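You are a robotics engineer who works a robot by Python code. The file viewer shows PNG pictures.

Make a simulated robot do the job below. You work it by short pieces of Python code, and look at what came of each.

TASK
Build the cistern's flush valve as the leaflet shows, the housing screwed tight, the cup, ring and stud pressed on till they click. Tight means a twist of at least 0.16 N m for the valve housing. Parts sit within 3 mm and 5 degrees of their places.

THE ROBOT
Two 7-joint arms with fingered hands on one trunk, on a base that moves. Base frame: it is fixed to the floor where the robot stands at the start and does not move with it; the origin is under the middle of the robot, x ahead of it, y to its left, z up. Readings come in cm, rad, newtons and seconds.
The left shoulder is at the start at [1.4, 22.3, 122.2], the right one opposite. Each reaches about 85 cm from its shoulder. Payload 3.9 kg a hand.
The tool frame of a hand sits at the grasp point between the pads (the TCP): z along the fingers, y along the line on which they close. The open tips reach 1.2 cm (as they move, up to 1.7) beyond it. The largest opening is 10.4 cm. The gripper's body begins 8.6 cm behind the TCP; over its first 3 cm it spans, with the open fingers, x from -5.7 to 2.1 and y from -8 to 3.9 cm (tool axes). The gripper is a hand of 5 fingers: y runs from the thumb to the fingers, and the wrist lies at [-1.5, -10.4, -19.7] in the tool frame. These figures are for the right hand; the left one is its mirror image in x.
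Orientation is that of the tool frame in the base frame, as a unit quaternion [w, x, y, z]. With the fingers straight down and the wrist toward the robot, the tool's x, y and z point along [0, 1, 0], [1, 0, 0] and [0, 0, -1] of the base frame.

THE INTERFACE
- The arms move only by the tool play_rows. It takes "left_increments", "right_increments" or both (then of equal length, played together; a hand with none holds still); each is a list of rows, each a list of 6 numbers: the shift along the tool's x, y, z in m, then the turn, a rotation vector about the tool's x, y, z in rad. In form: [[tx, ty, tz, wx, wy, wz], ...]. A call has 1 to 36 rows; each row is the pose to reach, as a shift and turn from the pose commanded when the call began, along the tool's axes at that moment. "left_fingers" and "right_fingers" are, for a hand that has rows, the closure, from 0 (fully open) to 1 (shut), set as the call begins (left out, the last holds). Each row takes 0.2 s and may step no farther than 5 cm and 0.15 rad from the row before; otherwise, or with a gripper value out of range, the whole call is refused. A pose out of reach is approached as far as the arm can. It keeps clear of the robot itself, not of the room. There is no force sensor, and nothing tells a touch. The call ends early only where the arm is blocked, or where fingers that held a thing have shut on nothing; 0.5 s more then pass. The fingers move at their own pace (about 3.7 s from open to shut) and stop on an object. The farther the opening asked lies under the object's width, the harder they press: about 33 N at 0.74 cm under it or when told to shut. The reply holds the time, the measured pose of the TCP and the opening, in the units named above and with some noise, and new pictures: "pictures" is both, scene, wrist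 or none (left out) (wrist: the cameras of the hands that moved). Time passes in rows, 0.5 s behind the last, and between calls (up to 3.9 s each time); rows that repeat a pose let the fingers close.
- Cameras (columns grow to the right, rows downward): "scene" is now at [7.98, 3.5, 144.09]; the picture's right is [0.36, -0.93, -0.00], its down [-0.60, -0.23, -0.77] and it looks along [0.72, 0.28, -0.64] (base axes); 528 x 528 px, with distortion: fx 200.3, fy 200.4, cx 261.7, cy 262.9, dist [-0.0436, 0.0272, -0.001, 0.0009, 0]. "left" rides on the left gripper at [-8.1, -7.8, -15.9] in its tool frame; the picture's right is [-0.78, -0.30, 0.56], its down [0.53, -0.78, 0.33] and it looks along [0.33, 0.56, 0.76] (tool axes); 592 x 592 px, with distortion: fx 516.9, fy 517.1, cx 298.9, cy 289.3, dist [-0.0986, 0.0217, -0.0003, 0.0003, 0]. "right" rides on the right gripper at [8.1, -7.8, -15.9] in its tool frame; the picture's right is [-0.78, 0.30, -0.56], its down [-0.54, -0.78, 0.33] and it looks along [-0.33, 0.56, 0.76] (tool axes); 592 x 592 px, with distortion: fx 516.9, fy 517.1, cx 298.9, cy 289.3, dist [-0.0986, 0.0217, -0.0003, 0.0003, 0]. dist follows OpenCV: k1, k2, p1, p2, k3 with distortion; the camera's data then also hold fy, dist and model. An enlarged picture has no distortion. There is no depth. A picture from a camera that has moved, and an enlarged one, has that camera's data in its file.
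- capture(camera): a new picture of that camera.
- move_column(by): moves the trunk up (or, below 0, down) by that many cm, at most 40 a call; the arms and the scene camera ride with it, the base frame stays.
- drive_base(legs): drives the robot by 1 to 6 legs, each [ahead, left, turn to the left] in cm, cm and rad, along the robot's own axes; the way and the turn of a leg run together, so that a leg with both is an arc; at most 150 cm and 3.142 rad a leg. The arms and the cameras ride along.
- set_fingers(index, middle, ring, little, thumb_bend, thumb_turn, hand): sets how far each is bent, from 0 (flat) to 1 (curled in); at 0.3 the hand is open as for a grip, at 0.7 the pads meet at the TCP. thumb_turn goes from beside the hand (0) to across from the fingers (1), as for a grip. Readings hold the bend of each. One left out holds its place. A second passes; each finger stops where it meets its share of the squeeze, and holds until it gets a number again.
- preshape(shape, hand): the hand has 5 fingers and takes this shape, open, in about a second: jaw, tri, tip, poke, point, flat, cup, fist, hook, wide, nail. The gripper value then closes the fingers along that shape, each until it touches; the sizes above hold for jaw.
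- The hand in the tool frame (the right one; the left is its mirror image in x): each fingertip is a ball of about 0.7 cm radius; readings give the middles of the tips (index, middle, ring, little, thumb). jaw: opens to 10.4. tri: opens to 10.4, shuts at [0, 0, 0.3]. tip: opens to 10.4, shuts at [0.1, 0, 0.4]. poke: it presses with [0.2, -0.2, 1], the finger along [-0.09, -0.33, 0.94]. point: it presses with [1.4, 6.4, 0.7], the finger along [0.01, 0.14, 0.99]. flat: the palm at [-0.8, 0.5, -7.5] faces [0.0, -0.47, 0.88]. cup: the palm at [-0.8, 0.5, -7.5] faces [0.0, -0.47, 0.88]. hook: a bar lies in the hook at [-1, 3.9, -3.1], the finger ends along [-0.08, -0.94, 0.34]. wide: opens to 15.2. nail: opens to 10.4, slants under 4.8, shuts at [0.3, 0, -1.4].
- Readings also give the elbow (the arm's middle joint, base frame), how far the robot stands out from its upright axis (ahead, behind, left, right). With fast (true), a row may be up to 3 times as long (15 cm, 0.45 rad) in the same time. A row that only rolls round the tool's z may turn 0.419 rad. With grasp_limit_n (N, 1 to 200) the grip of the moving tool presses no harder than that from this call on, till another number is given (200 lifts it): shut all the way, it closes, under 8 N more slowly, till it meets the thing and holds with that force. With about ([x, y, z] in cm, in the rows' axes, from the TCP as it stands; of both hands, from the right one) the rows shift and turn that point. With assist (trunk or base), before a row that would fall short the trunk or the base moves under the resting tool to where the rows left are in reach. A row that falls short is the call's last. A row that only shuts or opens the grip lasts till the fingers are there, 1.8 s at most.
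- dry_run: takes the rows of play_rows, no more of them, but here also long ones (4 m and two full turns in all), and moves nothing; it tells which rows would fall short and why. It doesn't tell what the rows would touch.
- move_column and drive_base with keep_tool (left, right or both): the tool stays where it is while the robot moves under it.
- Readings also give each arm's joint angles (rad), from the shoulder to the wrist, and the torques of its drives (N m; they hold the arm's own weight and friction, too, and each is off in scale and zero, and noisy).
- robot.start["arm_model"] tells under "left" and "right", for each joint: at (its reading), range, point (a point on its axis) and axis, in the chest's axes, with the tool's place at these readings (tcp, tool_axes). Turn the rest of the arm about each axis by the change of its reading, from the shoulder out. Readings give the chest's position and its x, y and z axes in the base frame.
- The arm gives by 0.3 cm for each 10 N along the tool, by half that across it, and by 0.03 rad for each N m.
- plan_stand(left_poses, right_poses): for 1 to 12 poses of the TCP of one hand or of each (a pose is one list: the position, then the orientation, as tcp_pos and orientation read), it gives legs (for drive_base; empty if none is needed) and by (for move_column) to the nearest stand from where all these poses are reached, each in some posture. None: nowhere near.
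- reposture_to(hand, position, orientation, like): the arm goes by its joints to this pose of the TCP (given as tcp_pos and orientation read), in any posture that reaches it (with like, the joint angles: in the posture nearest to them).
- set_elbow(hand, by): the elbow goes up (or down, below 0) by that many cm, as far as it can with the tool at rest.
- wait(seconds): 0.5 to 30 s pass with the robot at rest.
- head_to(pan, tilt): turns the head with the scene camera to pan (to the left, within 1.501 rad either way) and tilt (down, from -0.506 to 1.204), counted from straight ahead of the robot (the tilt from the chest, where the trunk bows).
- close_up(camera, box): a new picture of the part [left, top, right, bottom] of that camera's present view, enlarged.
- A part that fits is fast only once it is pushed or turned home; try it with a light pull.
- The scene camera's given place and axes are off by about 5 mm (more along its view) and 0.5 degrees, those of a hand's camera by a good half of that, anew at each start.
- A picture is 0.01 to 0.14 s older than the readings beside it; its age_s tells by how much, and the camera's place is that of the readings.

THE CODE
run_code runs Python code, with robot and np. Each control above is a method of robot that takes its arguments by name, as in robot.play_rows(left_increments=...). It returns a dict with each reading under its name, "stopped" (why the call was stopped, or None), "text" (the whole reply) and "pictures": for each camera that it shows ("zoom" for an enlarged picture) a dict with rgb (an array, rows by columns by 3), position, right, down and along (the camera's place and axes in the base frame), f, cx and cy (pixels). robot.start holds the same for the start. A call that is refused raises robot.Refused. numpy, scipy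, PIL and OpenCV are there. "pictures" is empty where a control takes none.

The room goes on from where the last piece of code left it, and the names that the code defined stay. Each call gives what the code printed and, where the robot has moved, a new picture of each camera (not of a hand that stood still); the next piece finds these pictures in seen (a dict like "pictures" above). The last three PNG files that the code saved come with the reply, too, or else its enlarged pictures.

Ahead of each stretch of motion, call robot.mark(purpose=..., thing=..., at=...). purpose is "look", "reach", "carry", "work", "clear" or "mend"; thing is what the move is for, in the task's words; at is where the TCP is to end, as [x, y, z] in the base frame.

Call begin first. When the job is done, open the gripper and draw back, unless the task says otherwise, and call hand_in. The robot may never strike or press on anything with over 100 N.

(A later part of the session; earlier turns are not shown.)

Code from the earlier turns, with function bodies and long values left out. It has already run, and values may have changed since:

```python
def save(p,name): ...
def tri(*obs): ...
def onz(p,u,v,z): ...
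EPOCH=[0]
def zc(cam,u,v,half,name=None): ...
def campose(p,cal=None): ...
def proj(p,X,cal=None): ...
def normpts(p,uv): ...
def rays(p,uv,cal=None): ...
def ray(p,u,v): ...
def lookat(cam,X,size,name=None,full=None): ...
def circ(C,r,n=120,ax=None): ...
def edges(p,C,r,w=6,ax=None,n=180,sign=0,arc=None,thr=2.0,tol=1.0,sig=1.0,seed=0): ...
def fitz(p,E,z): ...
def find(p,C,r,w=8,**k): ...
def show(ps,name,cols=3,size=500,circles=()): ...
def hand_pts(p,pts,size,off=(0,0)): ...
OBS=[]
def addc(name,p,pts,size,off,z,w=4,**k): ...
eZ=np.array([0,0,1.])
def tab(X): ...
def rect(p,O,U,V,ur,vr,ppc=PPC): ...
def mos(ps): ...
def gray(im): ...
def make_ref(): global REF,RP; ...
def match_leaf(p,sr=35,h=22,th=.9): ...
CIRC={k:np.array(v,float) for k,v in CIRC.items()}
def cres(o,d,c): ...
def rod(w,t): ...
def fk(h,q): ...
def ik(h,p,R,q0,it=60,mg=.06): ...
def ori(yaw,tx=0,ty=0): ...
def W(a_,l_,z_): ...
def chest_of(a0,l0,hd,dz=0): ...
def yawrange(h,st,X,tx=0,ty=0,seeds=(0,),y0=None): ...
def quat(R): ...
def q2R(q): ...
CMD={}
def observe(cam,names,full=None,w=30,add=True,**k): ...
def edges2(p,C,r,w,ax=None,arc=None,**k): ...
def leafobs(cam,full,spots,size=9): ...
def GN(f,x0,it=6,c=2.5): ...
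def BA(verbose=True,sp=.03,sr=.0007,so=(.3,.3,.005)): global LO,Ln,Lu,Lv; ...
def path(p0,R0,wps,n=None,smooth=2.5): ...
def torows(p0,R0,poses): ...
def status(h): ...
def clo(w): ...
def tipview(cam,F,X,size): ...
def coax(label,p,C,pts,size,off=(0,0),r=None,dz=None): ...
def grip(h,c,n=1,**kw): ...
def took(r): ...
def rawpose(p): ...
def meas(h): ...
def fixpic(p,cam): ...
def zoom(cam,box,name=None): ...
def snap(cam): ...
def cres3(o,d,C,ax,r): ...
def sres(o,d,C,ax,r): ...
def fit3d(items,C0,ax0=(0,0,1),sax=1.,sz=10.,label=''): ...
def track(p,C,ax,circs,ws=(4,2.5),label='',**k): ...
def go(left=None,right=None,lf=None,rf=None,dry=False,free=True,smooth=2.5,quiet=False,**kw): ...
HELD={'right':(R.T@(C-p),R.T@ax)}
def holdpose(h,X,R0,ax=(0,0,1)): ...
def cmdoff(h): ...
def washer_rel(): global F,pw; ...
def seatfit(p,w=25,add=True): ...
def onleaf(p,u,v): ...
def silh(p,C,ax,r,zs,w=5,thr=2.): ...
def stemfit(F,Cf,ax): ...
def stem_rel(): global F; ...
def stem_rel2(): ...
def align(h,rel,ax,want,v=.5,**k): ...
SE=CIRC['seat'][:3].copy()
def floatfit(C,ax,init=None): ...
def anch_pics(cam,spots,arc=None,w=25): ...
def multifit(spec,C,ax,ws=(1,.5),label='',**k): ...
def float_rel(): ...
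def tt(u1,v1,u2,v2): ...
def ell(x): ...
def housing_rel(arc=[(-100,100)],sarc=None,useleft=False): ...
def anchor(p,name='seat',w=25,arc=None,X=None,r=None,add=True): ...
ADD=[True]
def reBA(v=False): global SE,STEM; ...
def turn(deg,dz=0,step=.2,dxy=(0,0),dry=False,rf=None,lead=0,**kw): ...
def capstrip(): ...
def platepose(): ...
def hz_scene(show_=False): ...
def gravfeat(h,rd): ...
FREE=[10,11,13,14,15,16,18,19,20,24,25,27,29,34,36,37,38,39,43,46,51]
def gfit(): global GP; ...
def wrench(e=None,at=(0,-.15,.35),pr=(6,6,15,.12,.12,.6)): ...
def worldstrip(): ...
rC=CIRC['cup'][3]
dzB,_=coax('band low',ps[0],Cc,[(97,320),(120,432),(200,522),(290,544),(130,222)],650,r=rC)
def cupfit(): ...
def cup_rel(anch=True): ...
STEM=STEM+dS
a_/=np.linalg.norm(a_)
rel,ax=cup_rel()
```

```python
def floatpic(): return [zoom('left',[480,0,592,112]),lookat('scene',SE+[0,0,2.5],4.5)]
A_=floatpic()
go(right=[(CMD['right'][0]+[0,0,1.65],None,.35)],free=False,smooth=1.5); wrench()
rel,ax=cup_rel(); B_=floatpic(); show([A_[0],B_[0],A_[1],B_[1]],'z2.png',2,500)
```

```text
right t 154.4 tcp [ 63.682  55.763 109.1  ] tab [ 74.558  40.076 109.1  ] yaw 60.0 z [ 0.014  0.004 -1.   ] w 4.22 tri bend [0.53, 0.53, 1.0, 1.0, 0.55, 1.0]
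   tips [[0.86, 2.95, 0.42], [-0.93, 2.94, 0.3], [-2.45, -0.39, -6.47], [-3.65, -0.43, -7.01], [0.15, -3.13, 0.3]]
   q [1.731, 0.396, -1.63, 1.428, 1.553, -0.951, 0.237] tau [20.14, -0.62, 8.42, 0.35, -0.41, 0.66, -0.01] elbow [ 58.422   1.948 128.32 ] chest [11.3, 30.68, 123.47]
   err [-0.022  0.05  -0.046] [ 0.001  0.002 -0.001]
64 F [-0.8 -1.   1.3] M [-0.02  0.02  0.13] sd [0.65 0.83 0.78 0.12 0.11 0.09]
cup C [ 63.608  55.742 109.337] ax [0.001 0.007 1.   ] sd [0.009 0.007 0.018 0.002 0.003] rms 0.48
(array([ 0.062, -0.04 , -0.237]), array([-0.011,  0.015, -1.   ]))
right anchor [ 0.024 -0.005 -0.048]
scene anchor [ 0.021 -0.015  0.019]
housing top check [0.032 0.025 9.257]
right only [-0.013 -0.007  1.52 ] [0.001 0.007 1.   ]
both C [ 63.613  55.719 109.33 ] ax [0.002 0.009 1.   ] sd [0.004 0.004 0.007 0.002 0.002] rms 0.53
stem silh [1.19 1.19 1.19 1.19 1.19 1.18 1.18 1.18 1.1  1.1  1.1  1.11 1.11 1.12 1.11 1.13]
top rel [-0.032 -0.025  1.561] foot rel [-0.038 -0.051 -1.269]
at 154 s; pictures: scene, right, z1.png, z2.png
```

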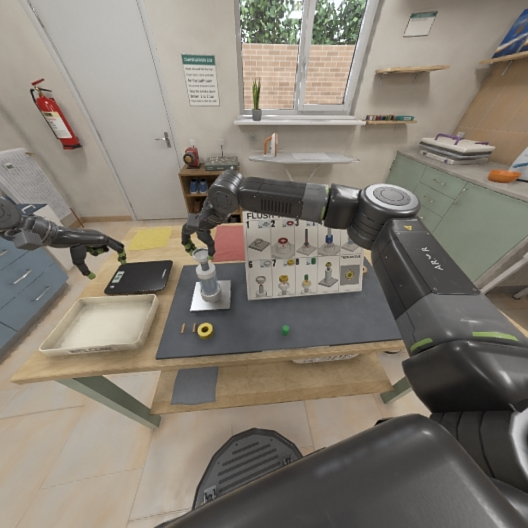

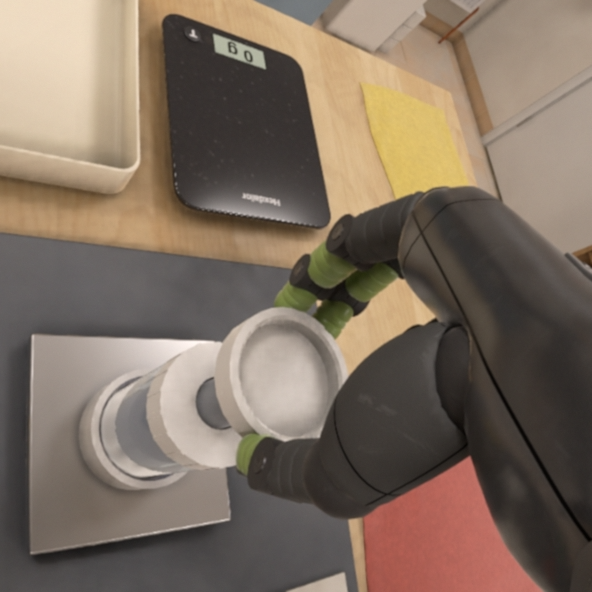

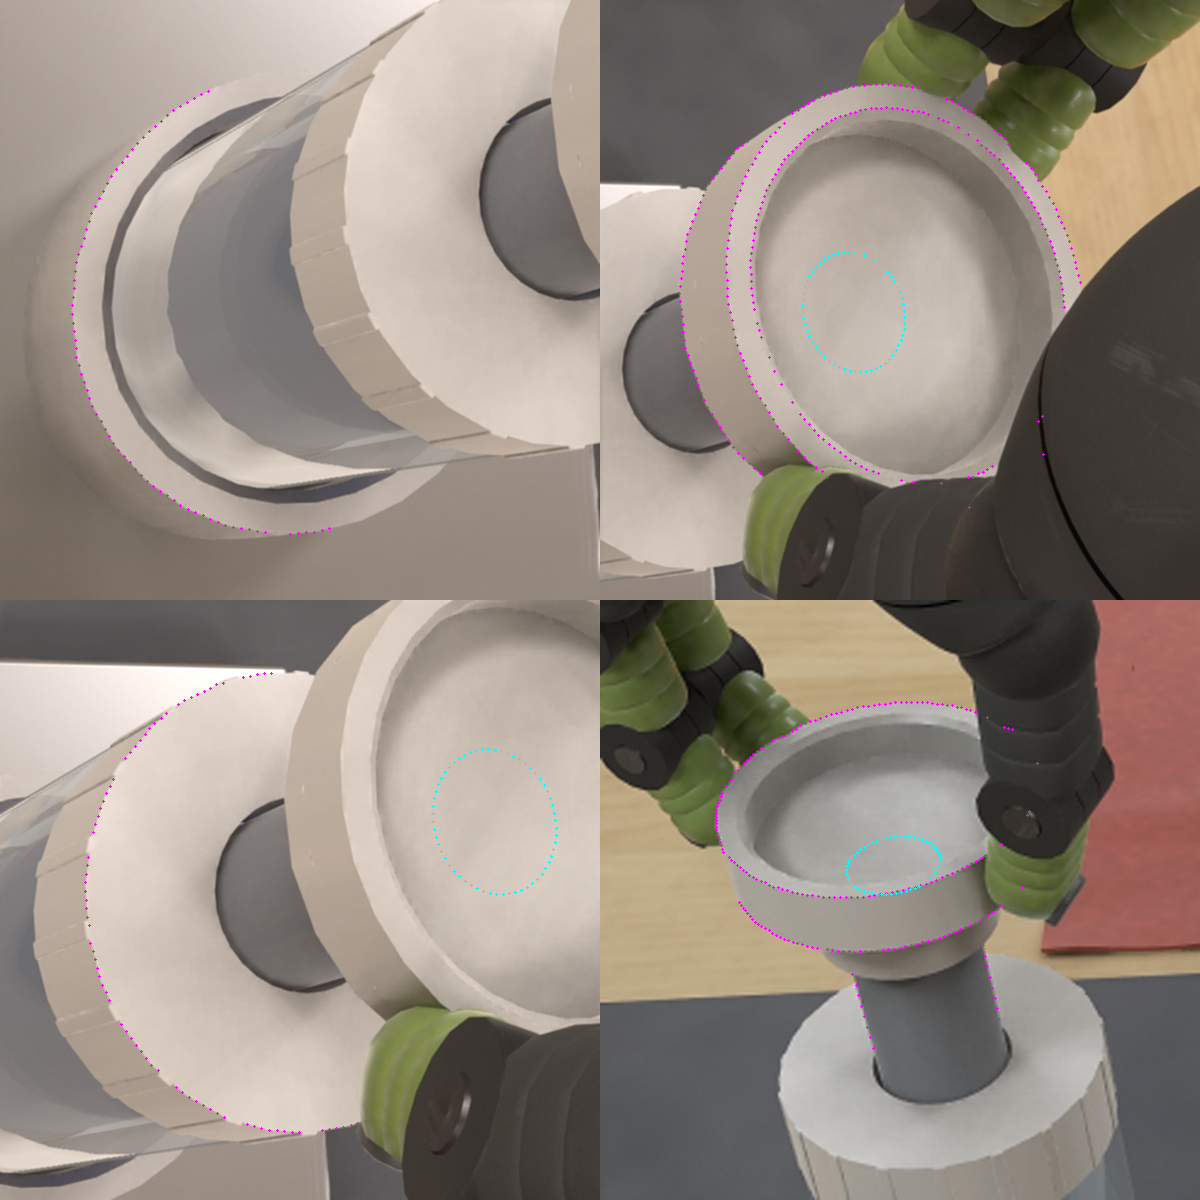

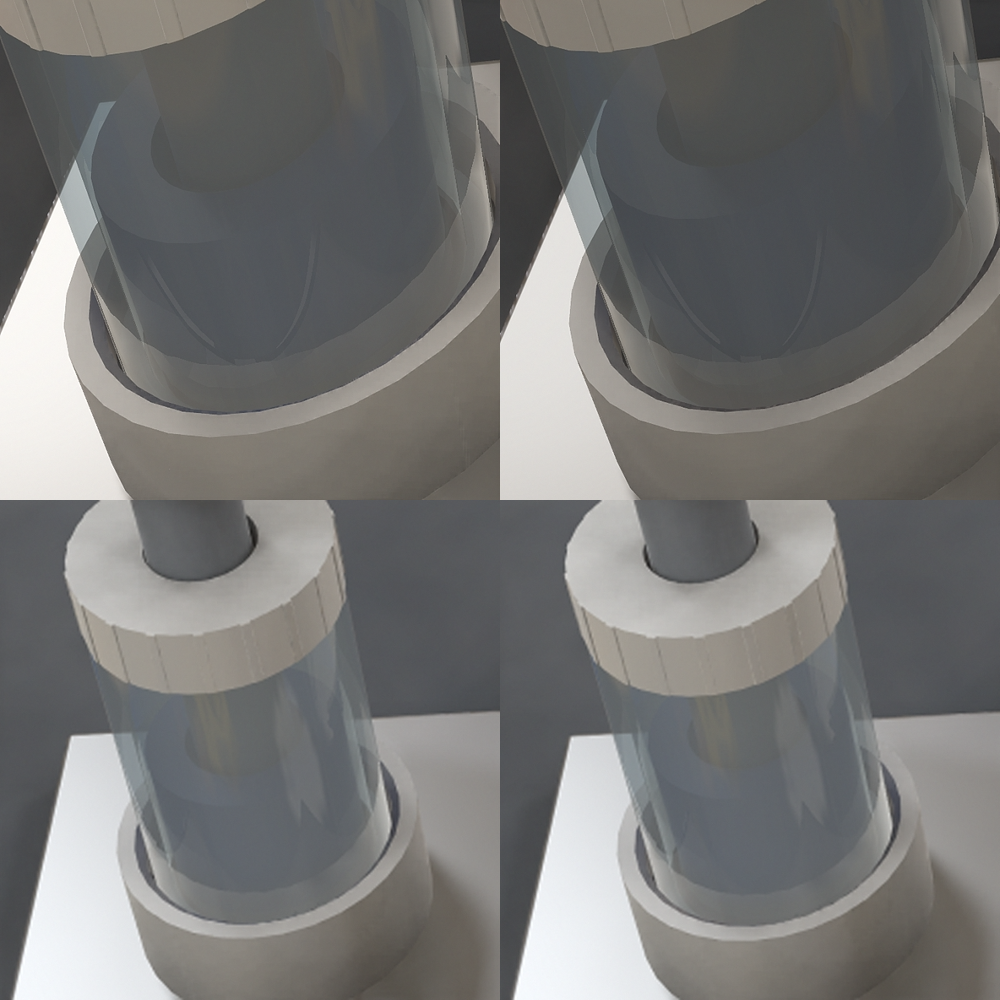

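```python
FREE.append(EPOCH[0])
go(right=[(CMD['right'][0]+[0,-.02,-.45],None,.2)],free=False,smooth=1.5,quiet=True)
robot.mark(purpose='clear',thing='cup',at=(CMD['right'][0]+[0,0,3]).tolist())
grip('right',clo(6.6)); FREE.append(EPOCH[0])
rel,ax=cup_rel(); CUP=STEM+rel
RI=CIRC['ring'][:3].copy(); rR=CIRC['ring'][3]; Rr=ori(20)
robot.mark(purpose='reach',thing='ring',at=(RI+[0,0,.1]).tolist())
wr=[(CMD['right'][0]+[0,0,3.5],None,1.5),(W(62,40.6,110),ori(30),3),(RI+[0,0,3.6],Rr,2.8)]
go(right=wr,dry=True); go(right=wr); FREE.append(EPOCH[0])
F=snap('right'); ps=observe('right',['ring'],F,w=50); Cr,_=fitz(ps[0],OBS[-1][2],RI[2]); Cr,_,_=track(ps[0],Cr,eZ,[(rR,0,None)],label='ring',sax=.002)
(sa,sq),_=anch_pics('scene',[(CUP-[0,0,1.5],4)],arc=[(-90,90)],w=10); sq0=sq
show(ps+[sa,sq],'z2.png',3,550,circles=[(CUP,rC)])
```

```text
err [ 0.044 -0.03   0.063] [0.003 0.002 0.001]
right t 156.8 tcp [ 63.794  55.703 108.655] tab [ 74.654  39.992 108.655] yaw 60.0 z [ 0.015  0.004 -1.   ] w 6.71 tri bend [0.45, 0.45, 0.97, 0.97, 0.44, 0.99]
   tips [[0.8, 3.96, 0.39], [-0.88, 4.14, 0.37], [-2.55, -0.7, -5.81], [-3.7, -0.78, -6.26], [-0.13, -4.21, 0.29]]
   q [1.724, 0.396, -1.632, 1.428, 1.548, -0.946, 0.237] tau [19.96, -0.24, 8.39, 0.88, -0.45, 0.7, 0.06] elbow [ 58.531   1.975 127.96 ] chest [11.3, 30.67, 123.47]
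cup C [ 63.652  55.614 108.998] ax [-0.001  0.     1.   ] sd [0.007 0.005 0.014 0.002 0.003] rms 0.48
(array([ 0.105, -0.125, -0.345]), array([-0.012,  0.008, -1.   ]))
right anchor [-0.038  0.012 -0.021]
scene anchor [ 0.018 -0.012  0.018]
housing top check [0.021 0.03  9.249]
right only [-0.031 -0.119  1.208] [-0.001  0.     1.   ]
both C [ 63.597  55.611 109.014] ax [0.001 0.003 1.   ] sd [0.004 0.003 0.007 0.002 0.002] rms 0.61
stem silh [1.24 1.25 1.26 1.26 1.26 1.26 1.31 1.04 1.04 1.04 1.04 1.04 1.04 1.14]
top rel [-0.048 -0.133  1.246] foot rel [-0.05  -0.14  -1.584]
15 rows: every row is in reach
right fingertips at the last pose, as now bent (base frame): [[53.1, 56.1, 94.2], [54.0, 54.7, 94.2], [50.9, 50.8, 100.4], [51.6, 49.8, 100.9], [46.6, 51.0, 94.3]]
right t 160.9 tcp [50.274 53.361 94.683] tab [60.953 40.739 94.683] yaw 20.0 z [ 0.004 -0.005 -1.   ] w 6.69 tri bend [0.45, 0.45, 0.95, 0.96, 0.44, 0.99]
   tips [[0.8, 3.96, 0.39], [-0.88, 4.14, 0.37], [-2.47, -0.69, -5.61], [-3.66, -0.8, -6.24], [-0.13, -4.21, 0.29]]
   q [1.658, 0.206, -1.936, 1.908, 0.848, -1.286, 1.78] tau [17.05, 0.64, 7.84, 1.17, -1.01, -0.1, 0.04] elbow [ 59.105   8.04  125.06 ] chest [11.24, 30.59, 123.34]
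   err [0.194 0.098 0.111] [-0.005 -0.004 -0.001]
ring right d [0.021 0.034] r 2.198/2.198 180
ring C [50.102 53.296 90.969] ax [0. 0. 1.] sd [0.013 0.004 0.024 0.002 0.002] rms 0.26
scene anchor [ 0.301 -0.191  0.007]
at 161 s; pictures: scene, right, z1.png, z2.png
```

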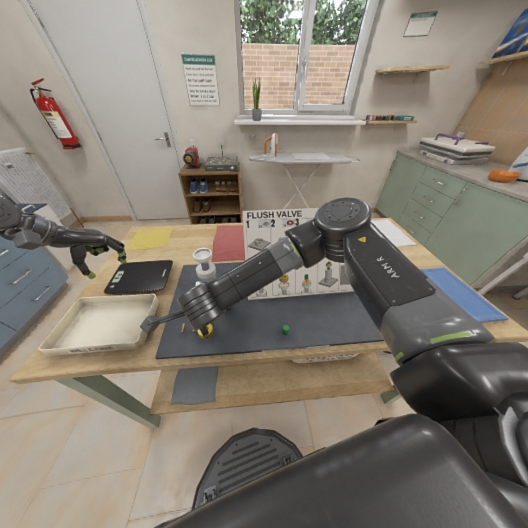

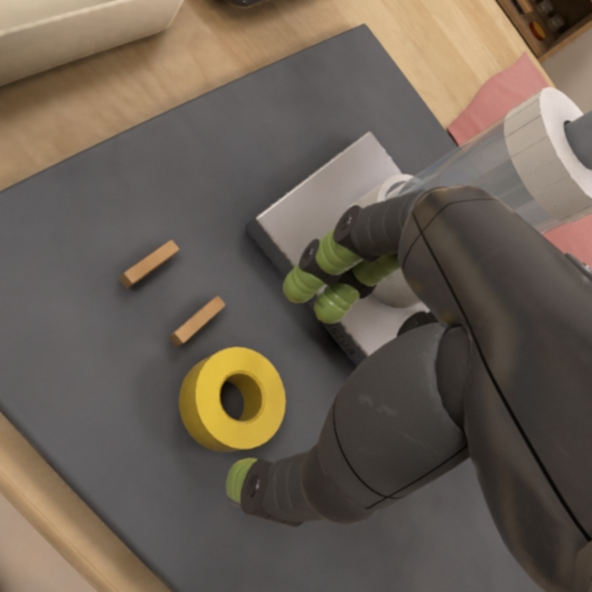

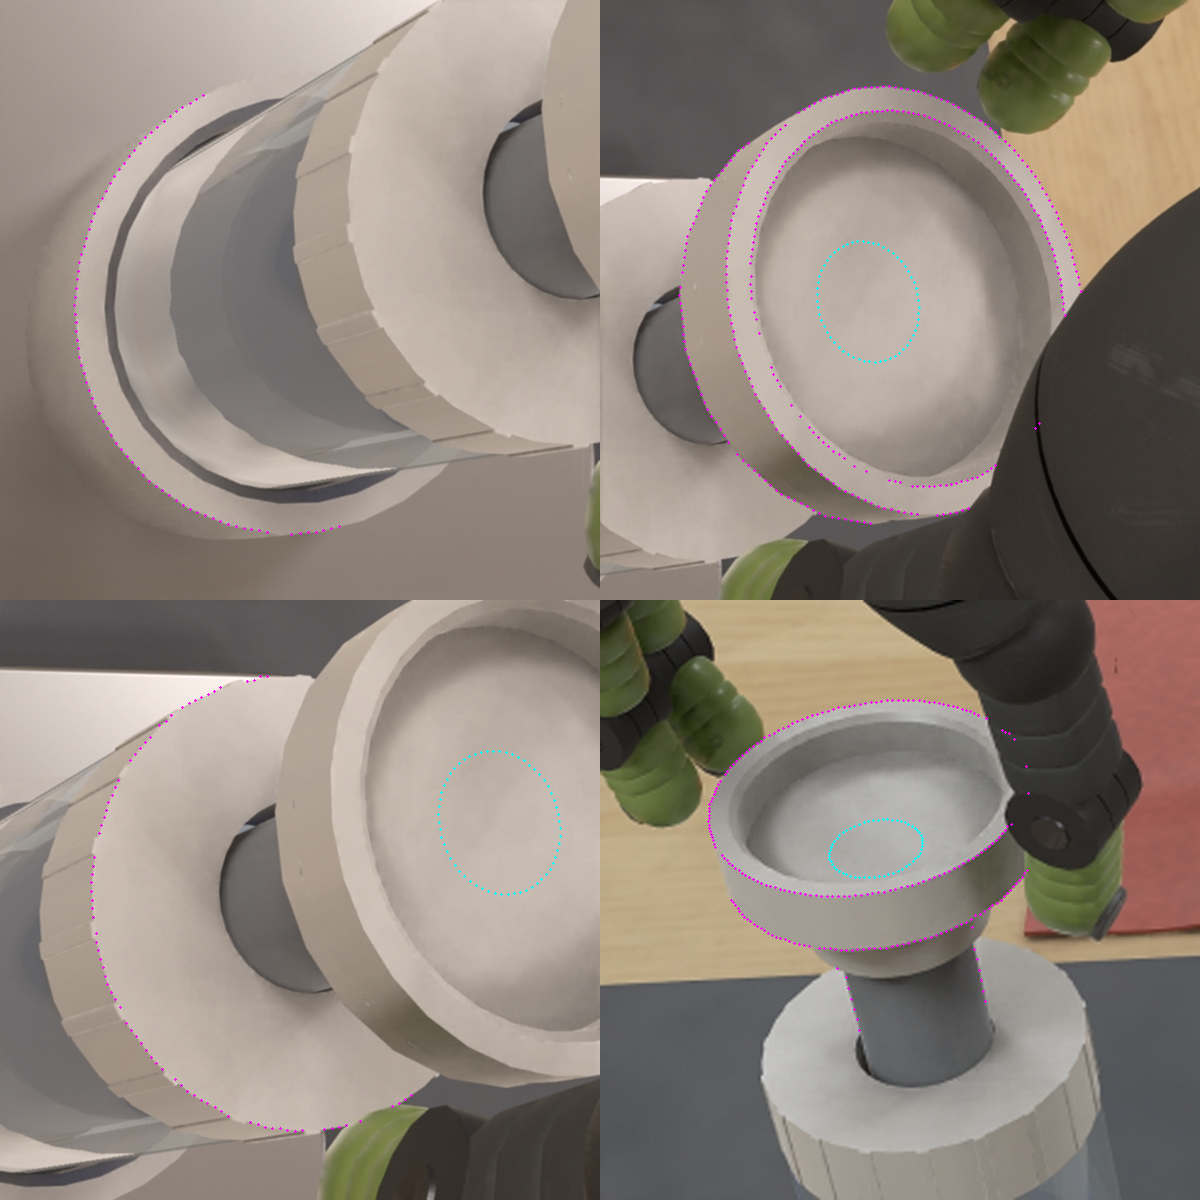

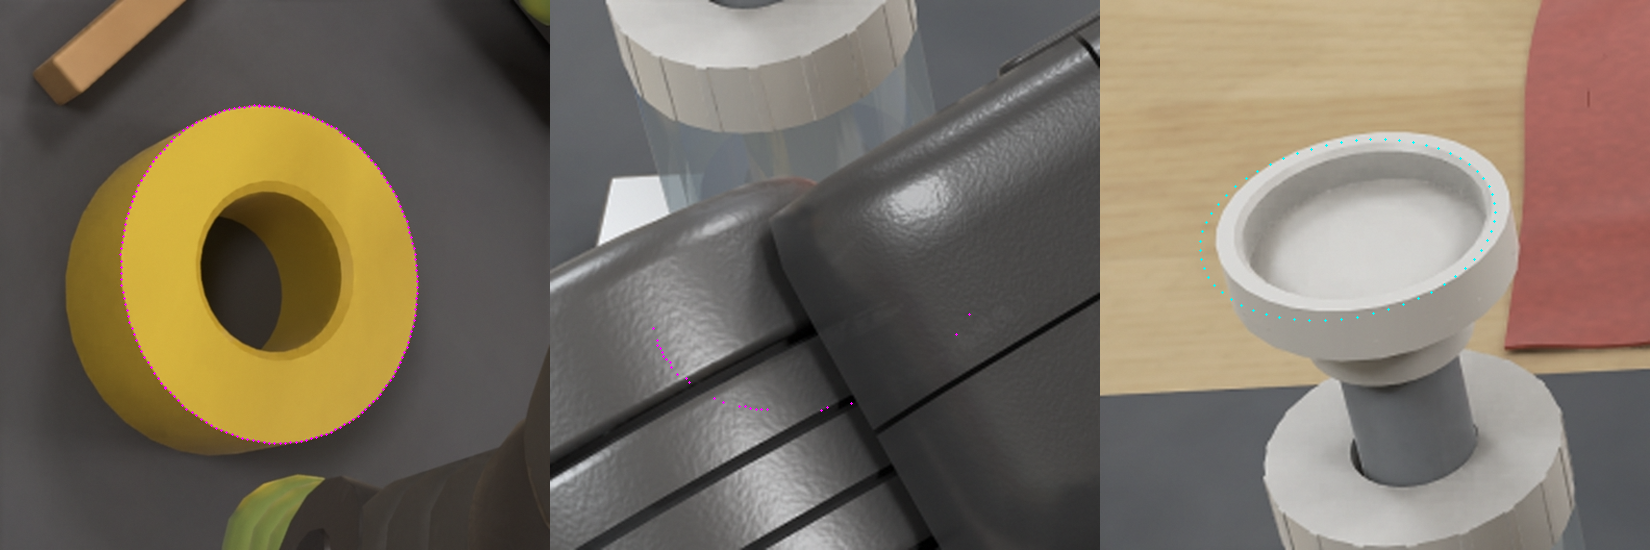

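```python
_,rRc=coax('chamfer',ps[0],Cr,[(196,262),(268,180),(353,275),(280,360)],550,dz=0)
coax('bore',ps[0],Cr,[(268,192),(341,275),(320,217),(325,330)],550)
HR,_=coax('bottom',ps[0],Cr,[(66,290),(90,380),(150,438),(210,455),(95,190)],550,r=rR); HR=-HR
tgt=Cr+cmdoff('right')*.8+[0,0,.1]+CMD['right'][1]@[0,.06,0]-[.03,.01,0]; print(tgt-RI)
go(right=[(tgt+[0,0,2],None,1.2),(tgt,None,.9)],rf=clo(5.2)); FREE.append(EPOCH[0])
def ringfit():
    p,R=meas('right'); C=p+R@HELD['right'][0]; ax=R@HELD['right'][1]; q=lookat('right',C-.7*ax,3.5)
    E=edges2(q,C,rR,20,ax=ax); C,ax=fit3d([(q,E,rR,0)],C,ax,sax=.03)
    C,ax=multifit([(q,rR,0,5,None,1.),(q,rRc,0,3,None,1.)]+([(q,rR,-HR,5,[(-70,70)],1.5)] if RB[0] else []),C,ax,ws=(1,.6,.5),label='ring'); HELD['right']=(R.T@(C-p),R.T@ax); print(HELD['right']); return q
RB=[True]; HELD['right']=(np.array([0,-.06,.1]),np.array([0,0,-1.]))
q=ringfit()
if -.1<HELD['right'][0][2]<.17:
    r=grip('right',1,grasp_limit_n=16); q=ringfit()
show([q],'z1.png',1,650)
```

```text
chamfer dz 0.00 r 1.172 rms 0.004 z 90.97
bore dz -0.12 r 1.060 rms 0.016 z 90.85
bottom dz -1.80 r 2.198 rms 0.010 z 89.17
[-0.074 -0.003  0.031]
right t 162.8 tcp [50.065 53.229 91.047] tab [60.719 40.656 91.047] yaw 20.0 z [ 0.004 -0.005 -1.   ] w 5.1 tri bend [0.5, 0.5, 0.95, 0.96, 0.51, 1.0]
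   tips [[0.8, 3.25, 0.39], [-0.9, 3.3, 0.36], [-2.52, -0.62, -5.46], [-3.65, -0.74, -6.25], [-0.03, -3.44, 0.38]]
   q [1.592, 0.185, -1.988, 1.876, 0.768, -1.262, 1.82] tau [16.7, 0.5, 6.94, 1.68, -1.08, -0.11, 0.0] elbow [ 58.817   8.619 122.77 ] chest [11.26, 30.77, 123.24]
   err [ 0.059 -0.031  0.045] [-0.004 -0.003 -0.   ]
ring C [50.133 53.27  91.061] ax [-0.001 -0.     1.   ] sd [0.008 0.003 0.013 0.002 0.003] rms 0.30
(array([-0.002,  0.08 , -0.013]), array([-0.006, -0.001, -1.   ]))
right t 164.3 tcp [50.02  53.244 91.033] tab [60.679 40.681 91.033] yaw 20.0 z [ 0.004 -0.005 -1.   ] w 3.67 tri bend [0.57, 0.56, 0.99, 1.0, 0.56, 1.0]
   tips [[0.94, 2.46, 0.37], [-0.86, 2.54, 0.3], [-2.48, -0.65, -6.08], [-3.51, -0.79, -6.72], [-0.01, -2.61, 0.27]]
   q [1.592, 0.185, -1.988, 1.876, 0.766, -1.264, 1.822] tau [16.35, -0.12, 7.16, 1.79, -1.0, -0.18, 0.12] elbow [ 58.827   8.843 122.92 ] chest [11.26, 30.77, 123.24]
ring C [50.068 53.271 91.134] ax [0.003 0.005 1.   ] sd [0.008 0.003 0.013 0.002 0.003] rms 0.37
(array([-0.004,  0.055, -0.101]), array([-0.004,  0.006, -1.   ]))
at 164 s; pictures: scene, right, z1.png
```

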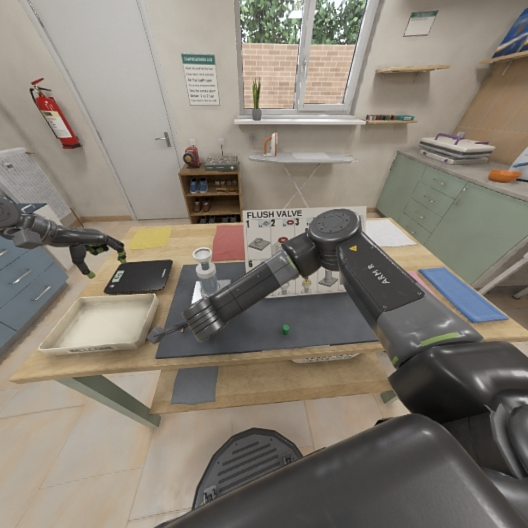

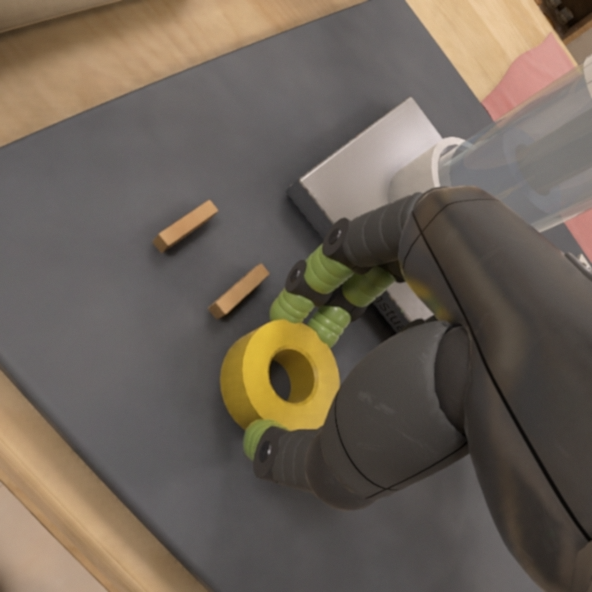

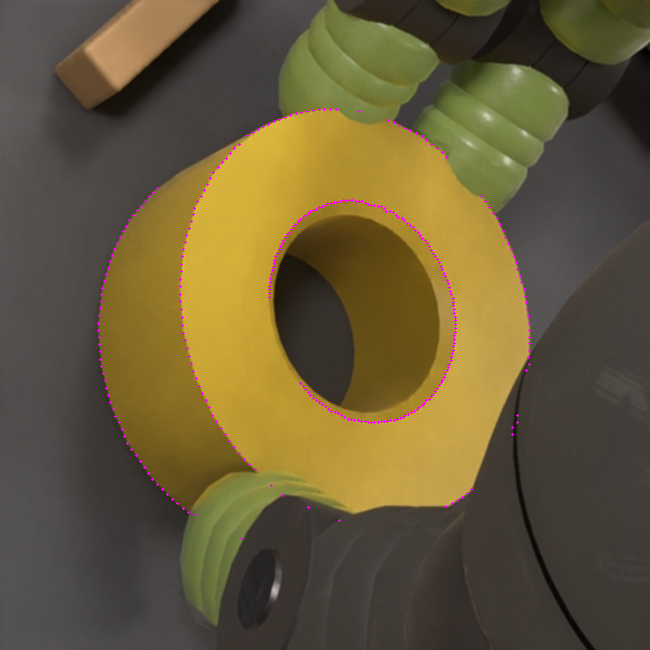

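```python
robot.mark(purpose='carry',thing='ring',at=(CUP+[0,0,1.0]).tolist())
P1,R1=holdpose('right',CUP+[-.08,0,HR+.9],ori(60))
wr=[(CMD['right'][0]+[0,0,3],None,1.5),(W(63,40.4,112.3),ori(45)),(P1+[0,0,.5],R1,2.8),(P1,R1,.8)]
go(right=wr); FREE.append(EPOCH[0])
def ring_rel():
    global CUP
    ringfit(); p,R=meas('right'); C=p+R@HELD['right'][0]; ax=R@HELD['right'][1]
    (ra,rq),d=anch_pics('right',[(C-1.5*ax,4.2)],arc=[(-80,80)],w=30); (sa,sq),_=anch_pics('scene',[(C-2.*ax,4.2)],arc=[(-90,90)],w=10)
    C=C+d
    Cu,au=multifit([(rq,rC,0,9,[(-85,85)],1.),(rq,rC,dzB,9,[(-70,70)],1.5),(sq,rC,0,7,[(-100,100)],1.),(sq,rC,dzB,7,[(-80,80)],1.5)],CUP,eZ,ws=(1,.5,.3),sax=.004,label='cup'); CUP=Cu
    spec=[(rq,rR,0,3,None,1.),(rq,rRc,0,3,None,1.),(sq,rR,0,6,None,1.5),(sq,rRc,0,4,None,1.)]
    if RB[0]: spec+=[(rq,rR,-HR,4,[(-70,70)],1.5),(sq,rR,-HR,6,[(-80,80)],1.5)]
    C,ax=multifit(spec,C,ax,label='ring both')
    print('cup over stem',Cu-STEM,'top rel',C-Cu,'foot rel',C-HR*ax-Cu); show([rq,sq],'z1.png',2,650); return C-Cu,ax
rel,ax=ring_rel()
```

```text
right t 167.7 tcp [ 63.575  55.614 111.613] tab [ 74.421  39.954 111.613] yaw 59.9 z [ 0.006  0.004 -1.   ] w 3.62 tri bend [0.57, 0.56, 1.0, 1.0, 0.56, 1.0]
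   tips [[0.96, 2.44, 0.35], [-0.84, 2.51, 0.39], [-2.5, -0.41, -6.58], [-3.67, -0.55, -7.12], [-0.01, -2.61, 0.27]]
   q [1.799, 0.391, -1.653, 1.412, 1.632, -0.965, 0.222] tau [19.36, -0.47, 7.46, 0.17, -0.52, 0.85, 0.09] elbow [ 58.28    2.176 130.01 ] chest [11.36, 30.69, 123.23]
   err [0.077 0.055 0.003] [ 0.    -0.001 -0.002]
ring C [ 63.575  55.642 111.692] ax [ 0.014 -0.008  1.   ] sd [0.007 0.005 0.013 0.002 0.003] rms 0.33
(array([ 0.008,  0.026, -0.079]), array([-0.02 ,  0.002, -1.   ]))
right anchor [ 0.029  0.022 -0.038]
scene anchor [ 0.025 -0.008  0.011]
cup C [ 63.631  55.615 108.994] ax [ 0.001 -0.001  1.   ] sd [0.004 0.003 0.009 0.002 0.002] rms 0.56
ring both C [ 63.584  55.651 111.69 ] ax [ 0.014 -0.006  1.   ] sd [0.004 0.003 0.006 0.002 0.002] rms 0.46
cup over stem [-0.014 -0.129  1.225] top rel [-0.047  0.035  2.696] foot rel [-0.071  0.047  0.899]
at 168 s; pictures: scene, right, z1.png
```

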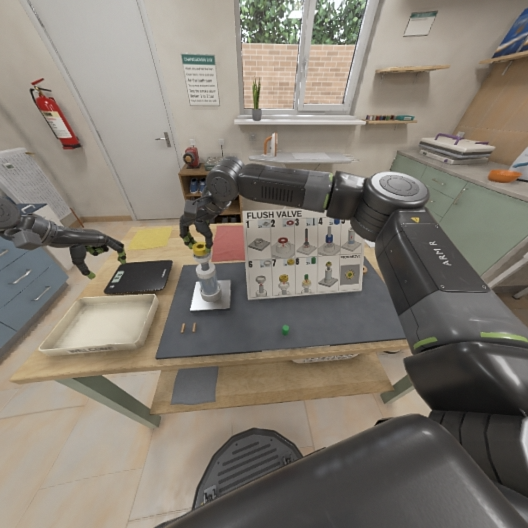

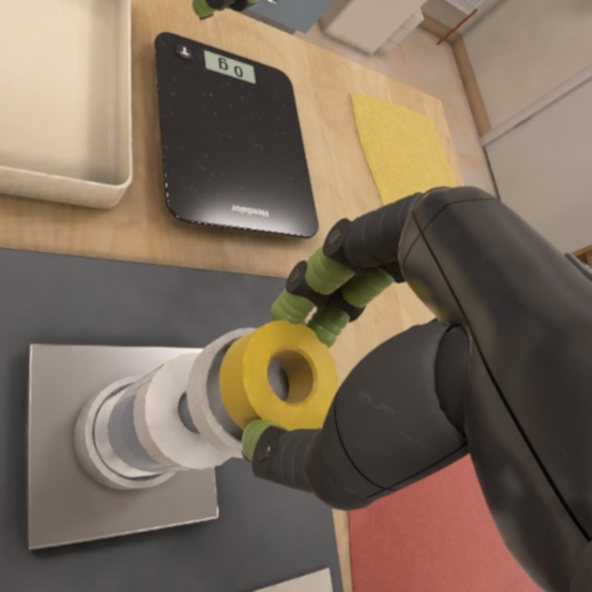

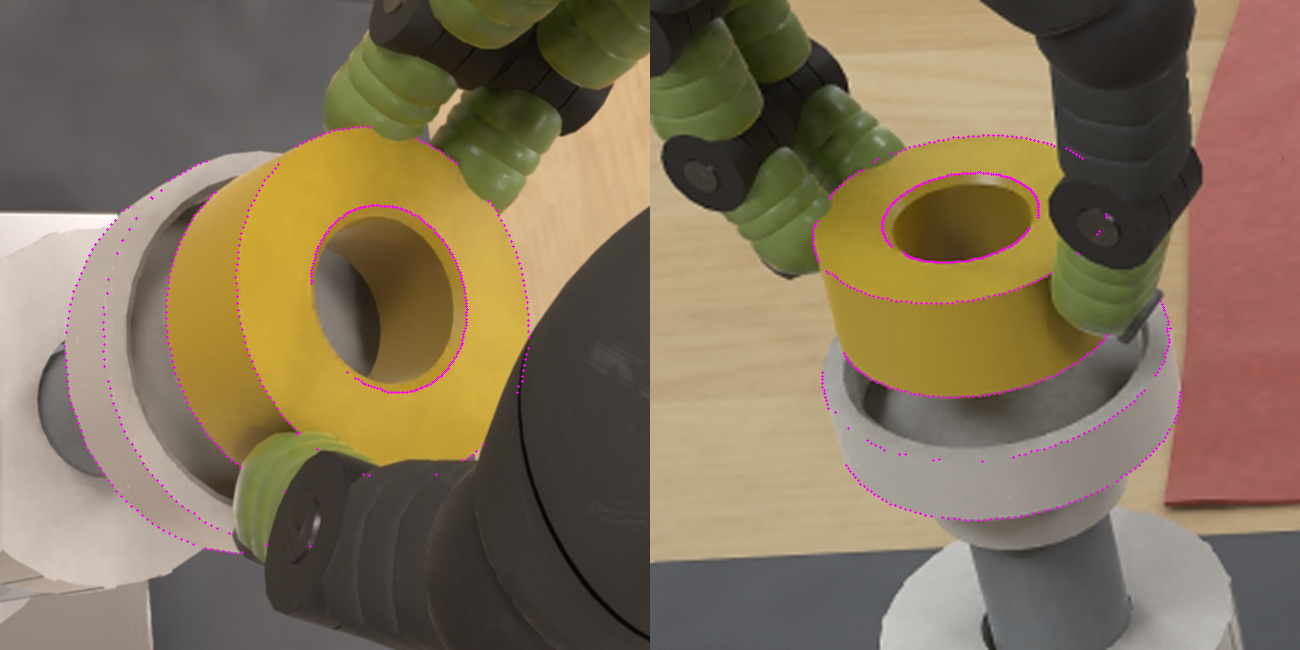

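```python
def part(ax,f): a_=np.array(ax)*[f,f,1]; return a_/np.linalg.norm(a_)
go(right=[align('right',rel,part(ax,.6),[0,0.01,HR+.15],.3)],free=False,smooth=1.5,quiet=True); FREE.append(EPOCH[0])
rel,ax=ring_rel(); gfit()
if np.linalg.norm((rel-HR*ax)[:2])<.15:
    robot.mark(purpose='work',thing='ring',at=(CUP+[0,0,.9]).tolist())
    go(right=[align('right',rel,eZ,[0,0.01,HR+.03],.1),align('right',rel,eZ,[0,0.01,HR-.8],.15)],free=False,smooth=1.5); wrench()
    RB[0]=False; rel,ax=ring_rel()
```

```text
err [-0.019  0.017  0.075] [ 0.003  0.    -0.001]
ring C [ 63.491  55.602 111.002] ax [-0.02   0.007  1.   ] sd [0.007 0.005 0.013 0.002 0.003] rms 0.32
(array([ 0.063,  0.02 , -0.066]), array([ 0.009,  0.008, -1.   ]))
right anchor [ 0.025  0.021 -0.104]
scene anchor [ 0.031 -0.007  0.01 ]
cup C [ 63.634  55.622 108.993] ax [ 0.001 -0.004  1.   ] sd [0.005 0.004 0.01  0.002 0.003] rms 0.66
ring both C [ 63.506  55.616 110.915] ax [-0.021  0.007  1.   ] sd [0.004 0.003 0.006 0.002 0.002] rms 0.44
cup over stem [-0.011 -0.121  1.224] top rel [-0.128 -0.006  1.922] foot rel [-0.091 -0.018  0.126]
resid [0.324 0.402 0.29  0.259 0.065 0.07  0.055]
right t 171.1 tcp [ 63.594  55.569 110.127] tab [ 74.429  39.906 110.127] yaw 59.9 z [ 0.015  0.008 -1.   ] w 3.53 tri bend [0.56, 0.57, 1.0, 1.0, 0.56, 1.0]
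   tips [[0.93, 2.48, 0.36], [-0.82, 2.59, 0.29], [-2.5, -0.41, -6.58], [-3.67, -0.55, -7.12], [0.06, -2.59, 0.3]]
   q [1.775, 0.398, -1.663, 1.429, 1.595, -0.937, 0.237] tau [17.78, 0.46, 6.3, 1.34, -0.52, 0.3, 0.06] elbow [ 58.038   2.15  129.17 ] chest [11.32, 30.68, 123.23]
   err [-0.099  0.005  0.191] [ 0.007 -0.001 -0.001]
72 F [-0.4 -0.7 -3.5] M [ 0.02 -0.03 -0.04] sd [0.65 0.83 0.78 0.12 0.11 0.09]
ring C [ 63.541  55.605 110.194] ax [-0.021 -0.002  1.   ] sd [0.017 0.01  0.028 0.004 0.004] rms 0.42
(array([ 0.061,  0.02 , -0.068]), array([ 0.008,  0.004, -1.   ]))
right anchor [ 0.088  0.06  -0.074]
scene anchor [ 0.019 -0.011  0.014]
cup C [ 63.651  55.619 108.972] ax [ 0.003 -0.     1.   ] sd [0.005 0.004 0.01  0.002 0.003] rms 0.69
ring both C [ 63.615  55.656 110.144] ax [-0.022  0.001  1.   ] sd [0.007 0.004 0.008 0.002 0.003] rms 0.48
cup over stem [ 0.006 -0.125  1.203] top rel [-0.036  0.037  1.172] foot rel [ 0.003  0.036 -0.625]
at 171 s; pictures: scene, right, z1.png
```

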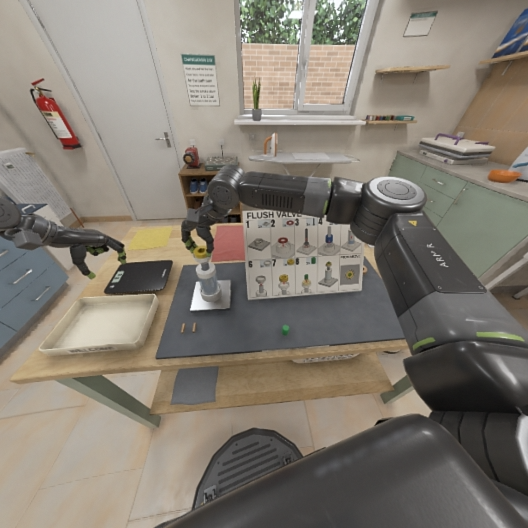

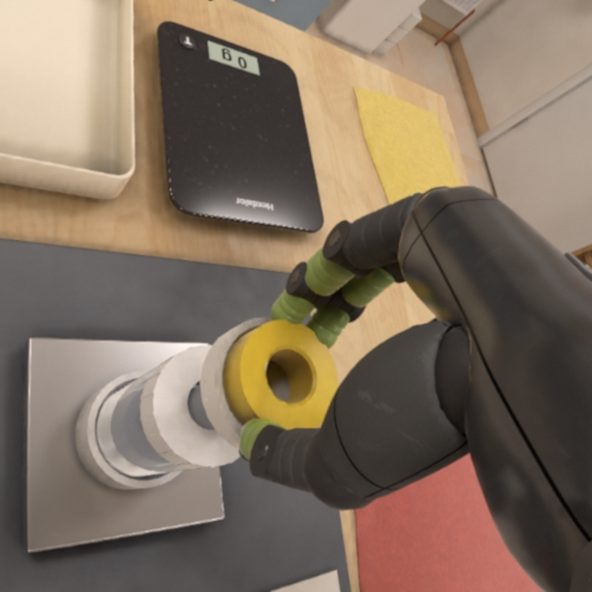

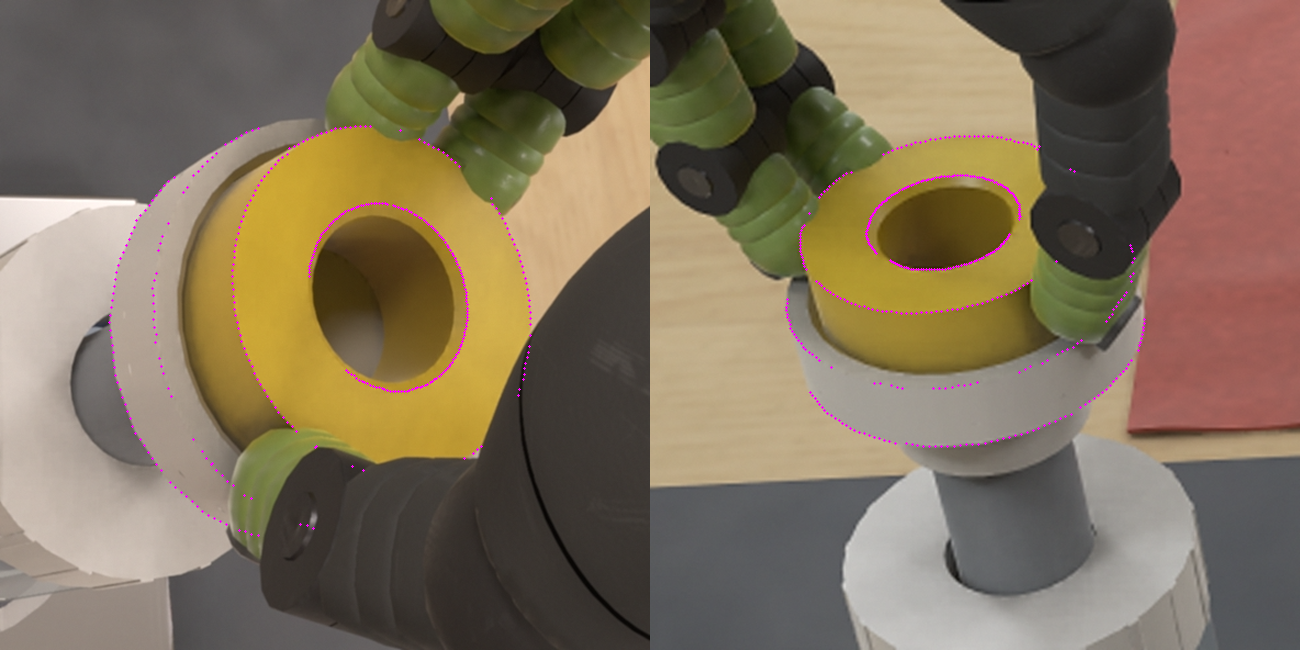

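```python
go(right=[(CMD['right'][0]+[0,0,.22],None,.1)],rf=clo(5.0),free=False,smooth=1,quiet=True)
go(right=[(CMD['right'][0]+[0,0,1.35],None,.7)],free=False,smooth=1,quiet=True)
grip('right',clo(1.45),grasp_limit_n=200); FREE.append(EPOCH[0])
def stack(rz,extra=None,name='z1.png'):
    global CUP
    C=CUP+[0,0,rz]
    (ra,rq),d=anch_pics('right',[(C-[0,0,1],4.)],arc=[(-80,80)],w=30); (sa,sq),_=anch_pics('scene',[(C-[0,0,1],4.)],arc=[(-90,90)],w=10)
    Cu,au=multifit([(rq,rC,0,9,[(-85,85)],1.),(rq,rC,dzB,9,[(-70,70)],1.5),(sq,rC,0,7,[(-100,100)],1.),(sq,rC,dzB,7,[(-80,80)],1.5)],CUP,eZ,ws=(1,.5,.3),sax=.004,label='cup'); CUP=Cu
    C,ax=multifit([(rq,rR,0,10,[(-100,100)],1.),(sq,rR,0,10,[(-110,110)],1.5)],Cu+[0,0,rz],eZ,ws=(1,.5,.3),label='ring')
    p,R=meas('right'); print('cup over stem',Cu-STEM,'ring over cup',C-Cu,'ring in tool',R.T@(C-d-p)); show([rq,sq],name,2,650); return C,ax,rq,sq,d
C,ax,rq,sq,d=stack(1.0)
```

```text
err [-0.05  -0.046 -0.03 ] [ 0.003  0.001 -0.002]
   err [-0.032 -0.128 -0.076] [ 0.004  0.    -0.002]
right t 175.8 tcp [ 63.654  55.446 111.425] tab [ 74.46   39.773 111.425] yaw 59.9 z [ 0.014  0.004 -1.   ] w 1.51 tri bend [0.66, 0.66, 0.95, 0.96, 0.64, 1.0]
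   tips [[0.75, 1.26, 0.42], [-0.79, 1.32, 0.3], [-2.42, -0.68, -5.55], [-3.64, -0.77, -6.26], [-0.02, -1.37, 0.08]]
   q [1.792, 0.398, -1.644, 1.421, 1.614, -0.969, 0.227] tau [19.43, -0.31, 7.79, 0.39, -0.48, 0.72, 0.03] elbow [ 58.327   1.98  129.9  ] chest [11.37, 30.69, 123.23]
right anchor [ 0.075  0.043 -0.022]
scene anchor [ 0.016 -0.011  0.023]
cup C [ 63.633  55.628 108.995] ax [ 0.    -0.001  1.   ] sd [0.004 0.003 0.009 0.002 0.002] rms 0.51
ring C [ 63.625  55.617 110.12 ] ax [0.003 0.004 1.   ] sd [0.008 0.006 0.016 0.008 0.005] rms 0.42
cup over stem [-0.012 -0.116  1.226] ring over cup [-0.008 -0.012  1.125] ring in tool [0.152 0.081 1.282]
at 176 s; pictures: scene, right, z1.png
```

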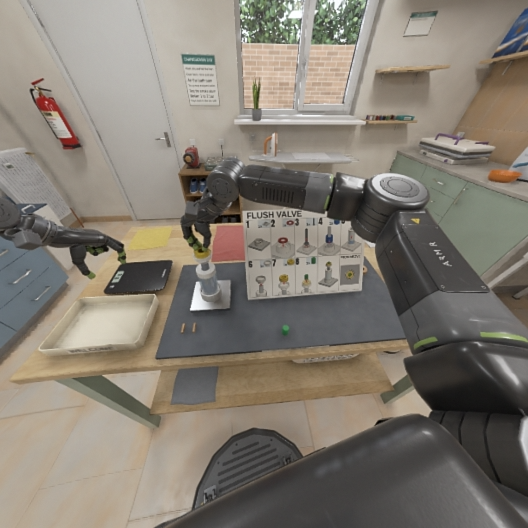

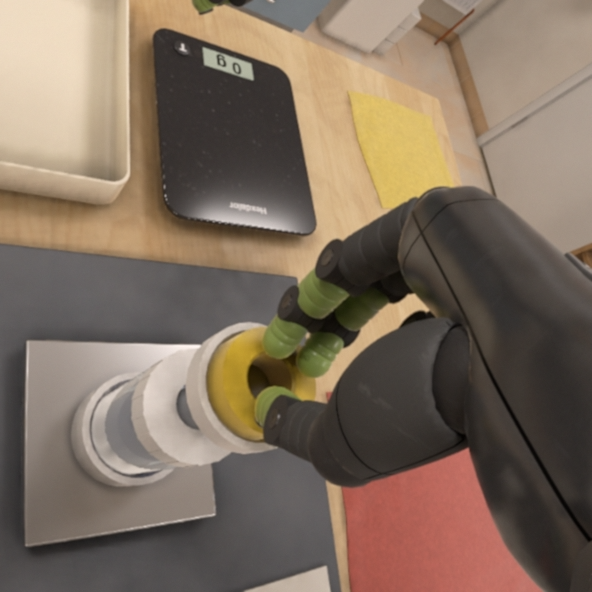

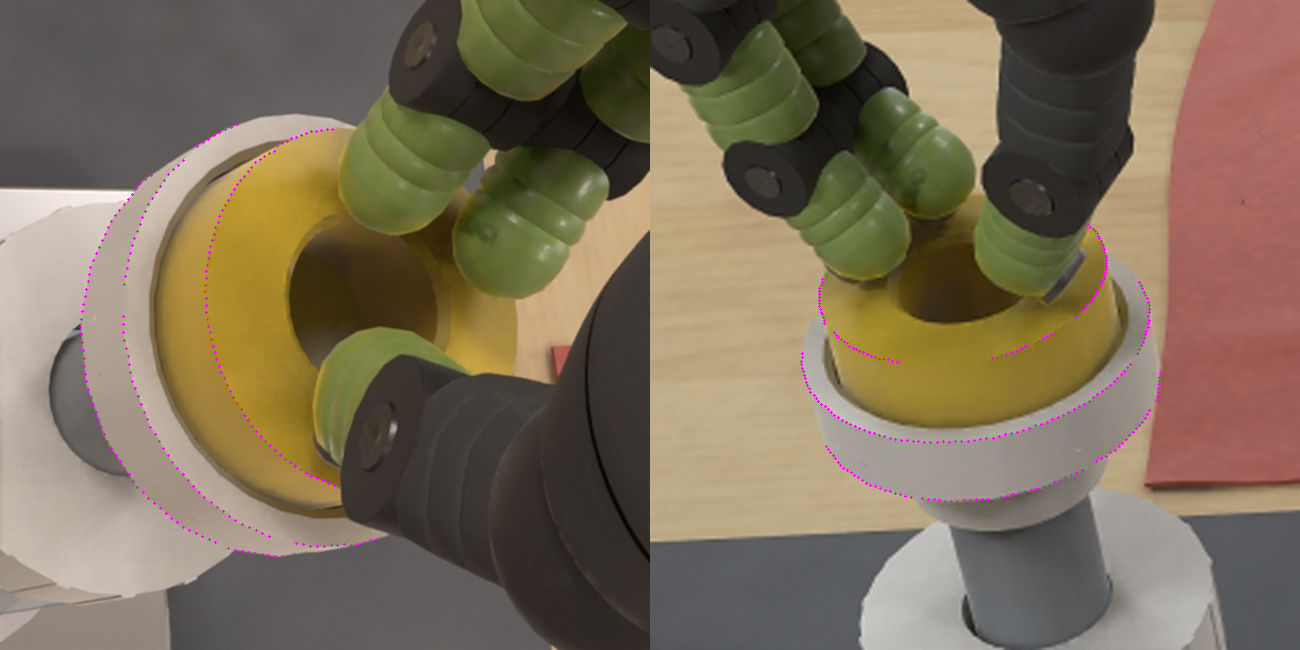

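```python
p,R=CMD['right']; p1=p+R@[.13,.07,0]-[0,0,.12]
go(right=[(p1,None,.15),(p1-[0,0,1.35],None,.2)],free=False,smooth=1.5); wrench()
C,ax,rq,sq,d=stack(1.0)
```

```text
right t 178.0 tcp [ 63.558  55.556 111.217] tab [ 74.391  39.902 111.217] yaw 59.9 z [ 0.017  0.009 -1.   ] w 1.57 tri bend [0.65, 0.65, 0.95, 0.96, 0.64, 1.0]
   tips [[0.87, 1.44, 0.38], [-0.9, 1.43, 0.38], [-2.42, -0.68, -5.55], [-3.49, -0.78, -6.18], [-0.06, -1.45, 0.31]]
   q [1.798, 0.391, -1.665, 1.414, 1.621, -0.948, 0.229] tau [8.18, -1.99, 0.02, 1.77, -0.31, -0.64, -0.18] elbow [ 58.303   2.366 129.84 ] chest [11.01, 30.58, 123.3]
   err [-0.031 -0.112  1.182] [ 0.008 -0.003 -0.002]
76 F [  0.4   3.7 -21.2] M [0.03 0.04 0.21] sd [0.64 0.83 0.77 0.12 0.11 0.09]
right anchor [-0.03   0.064 -0.054]
scene anchor [ 0.029 -0.001  0.007]
cup C [ 63.585  55.665 108.996] ax [-0.002 -0.002  1.   ] sd [0.004 0.003 0.009 0.002 0.002] rms 0.59
ring C [ 63.565  55.651 110.009] ax [-0.002  0.003  1.   ] sd [0.008 0.006 0.017 0.008 0.006] rms 0.57
cup over stem [-0.06  -0.079  1.228] ring over cup [-0.02  -0.014  1.012] ring in tool [-0.011  0.024  1.155]
at 178 s; pictures: scene, z1.png
```

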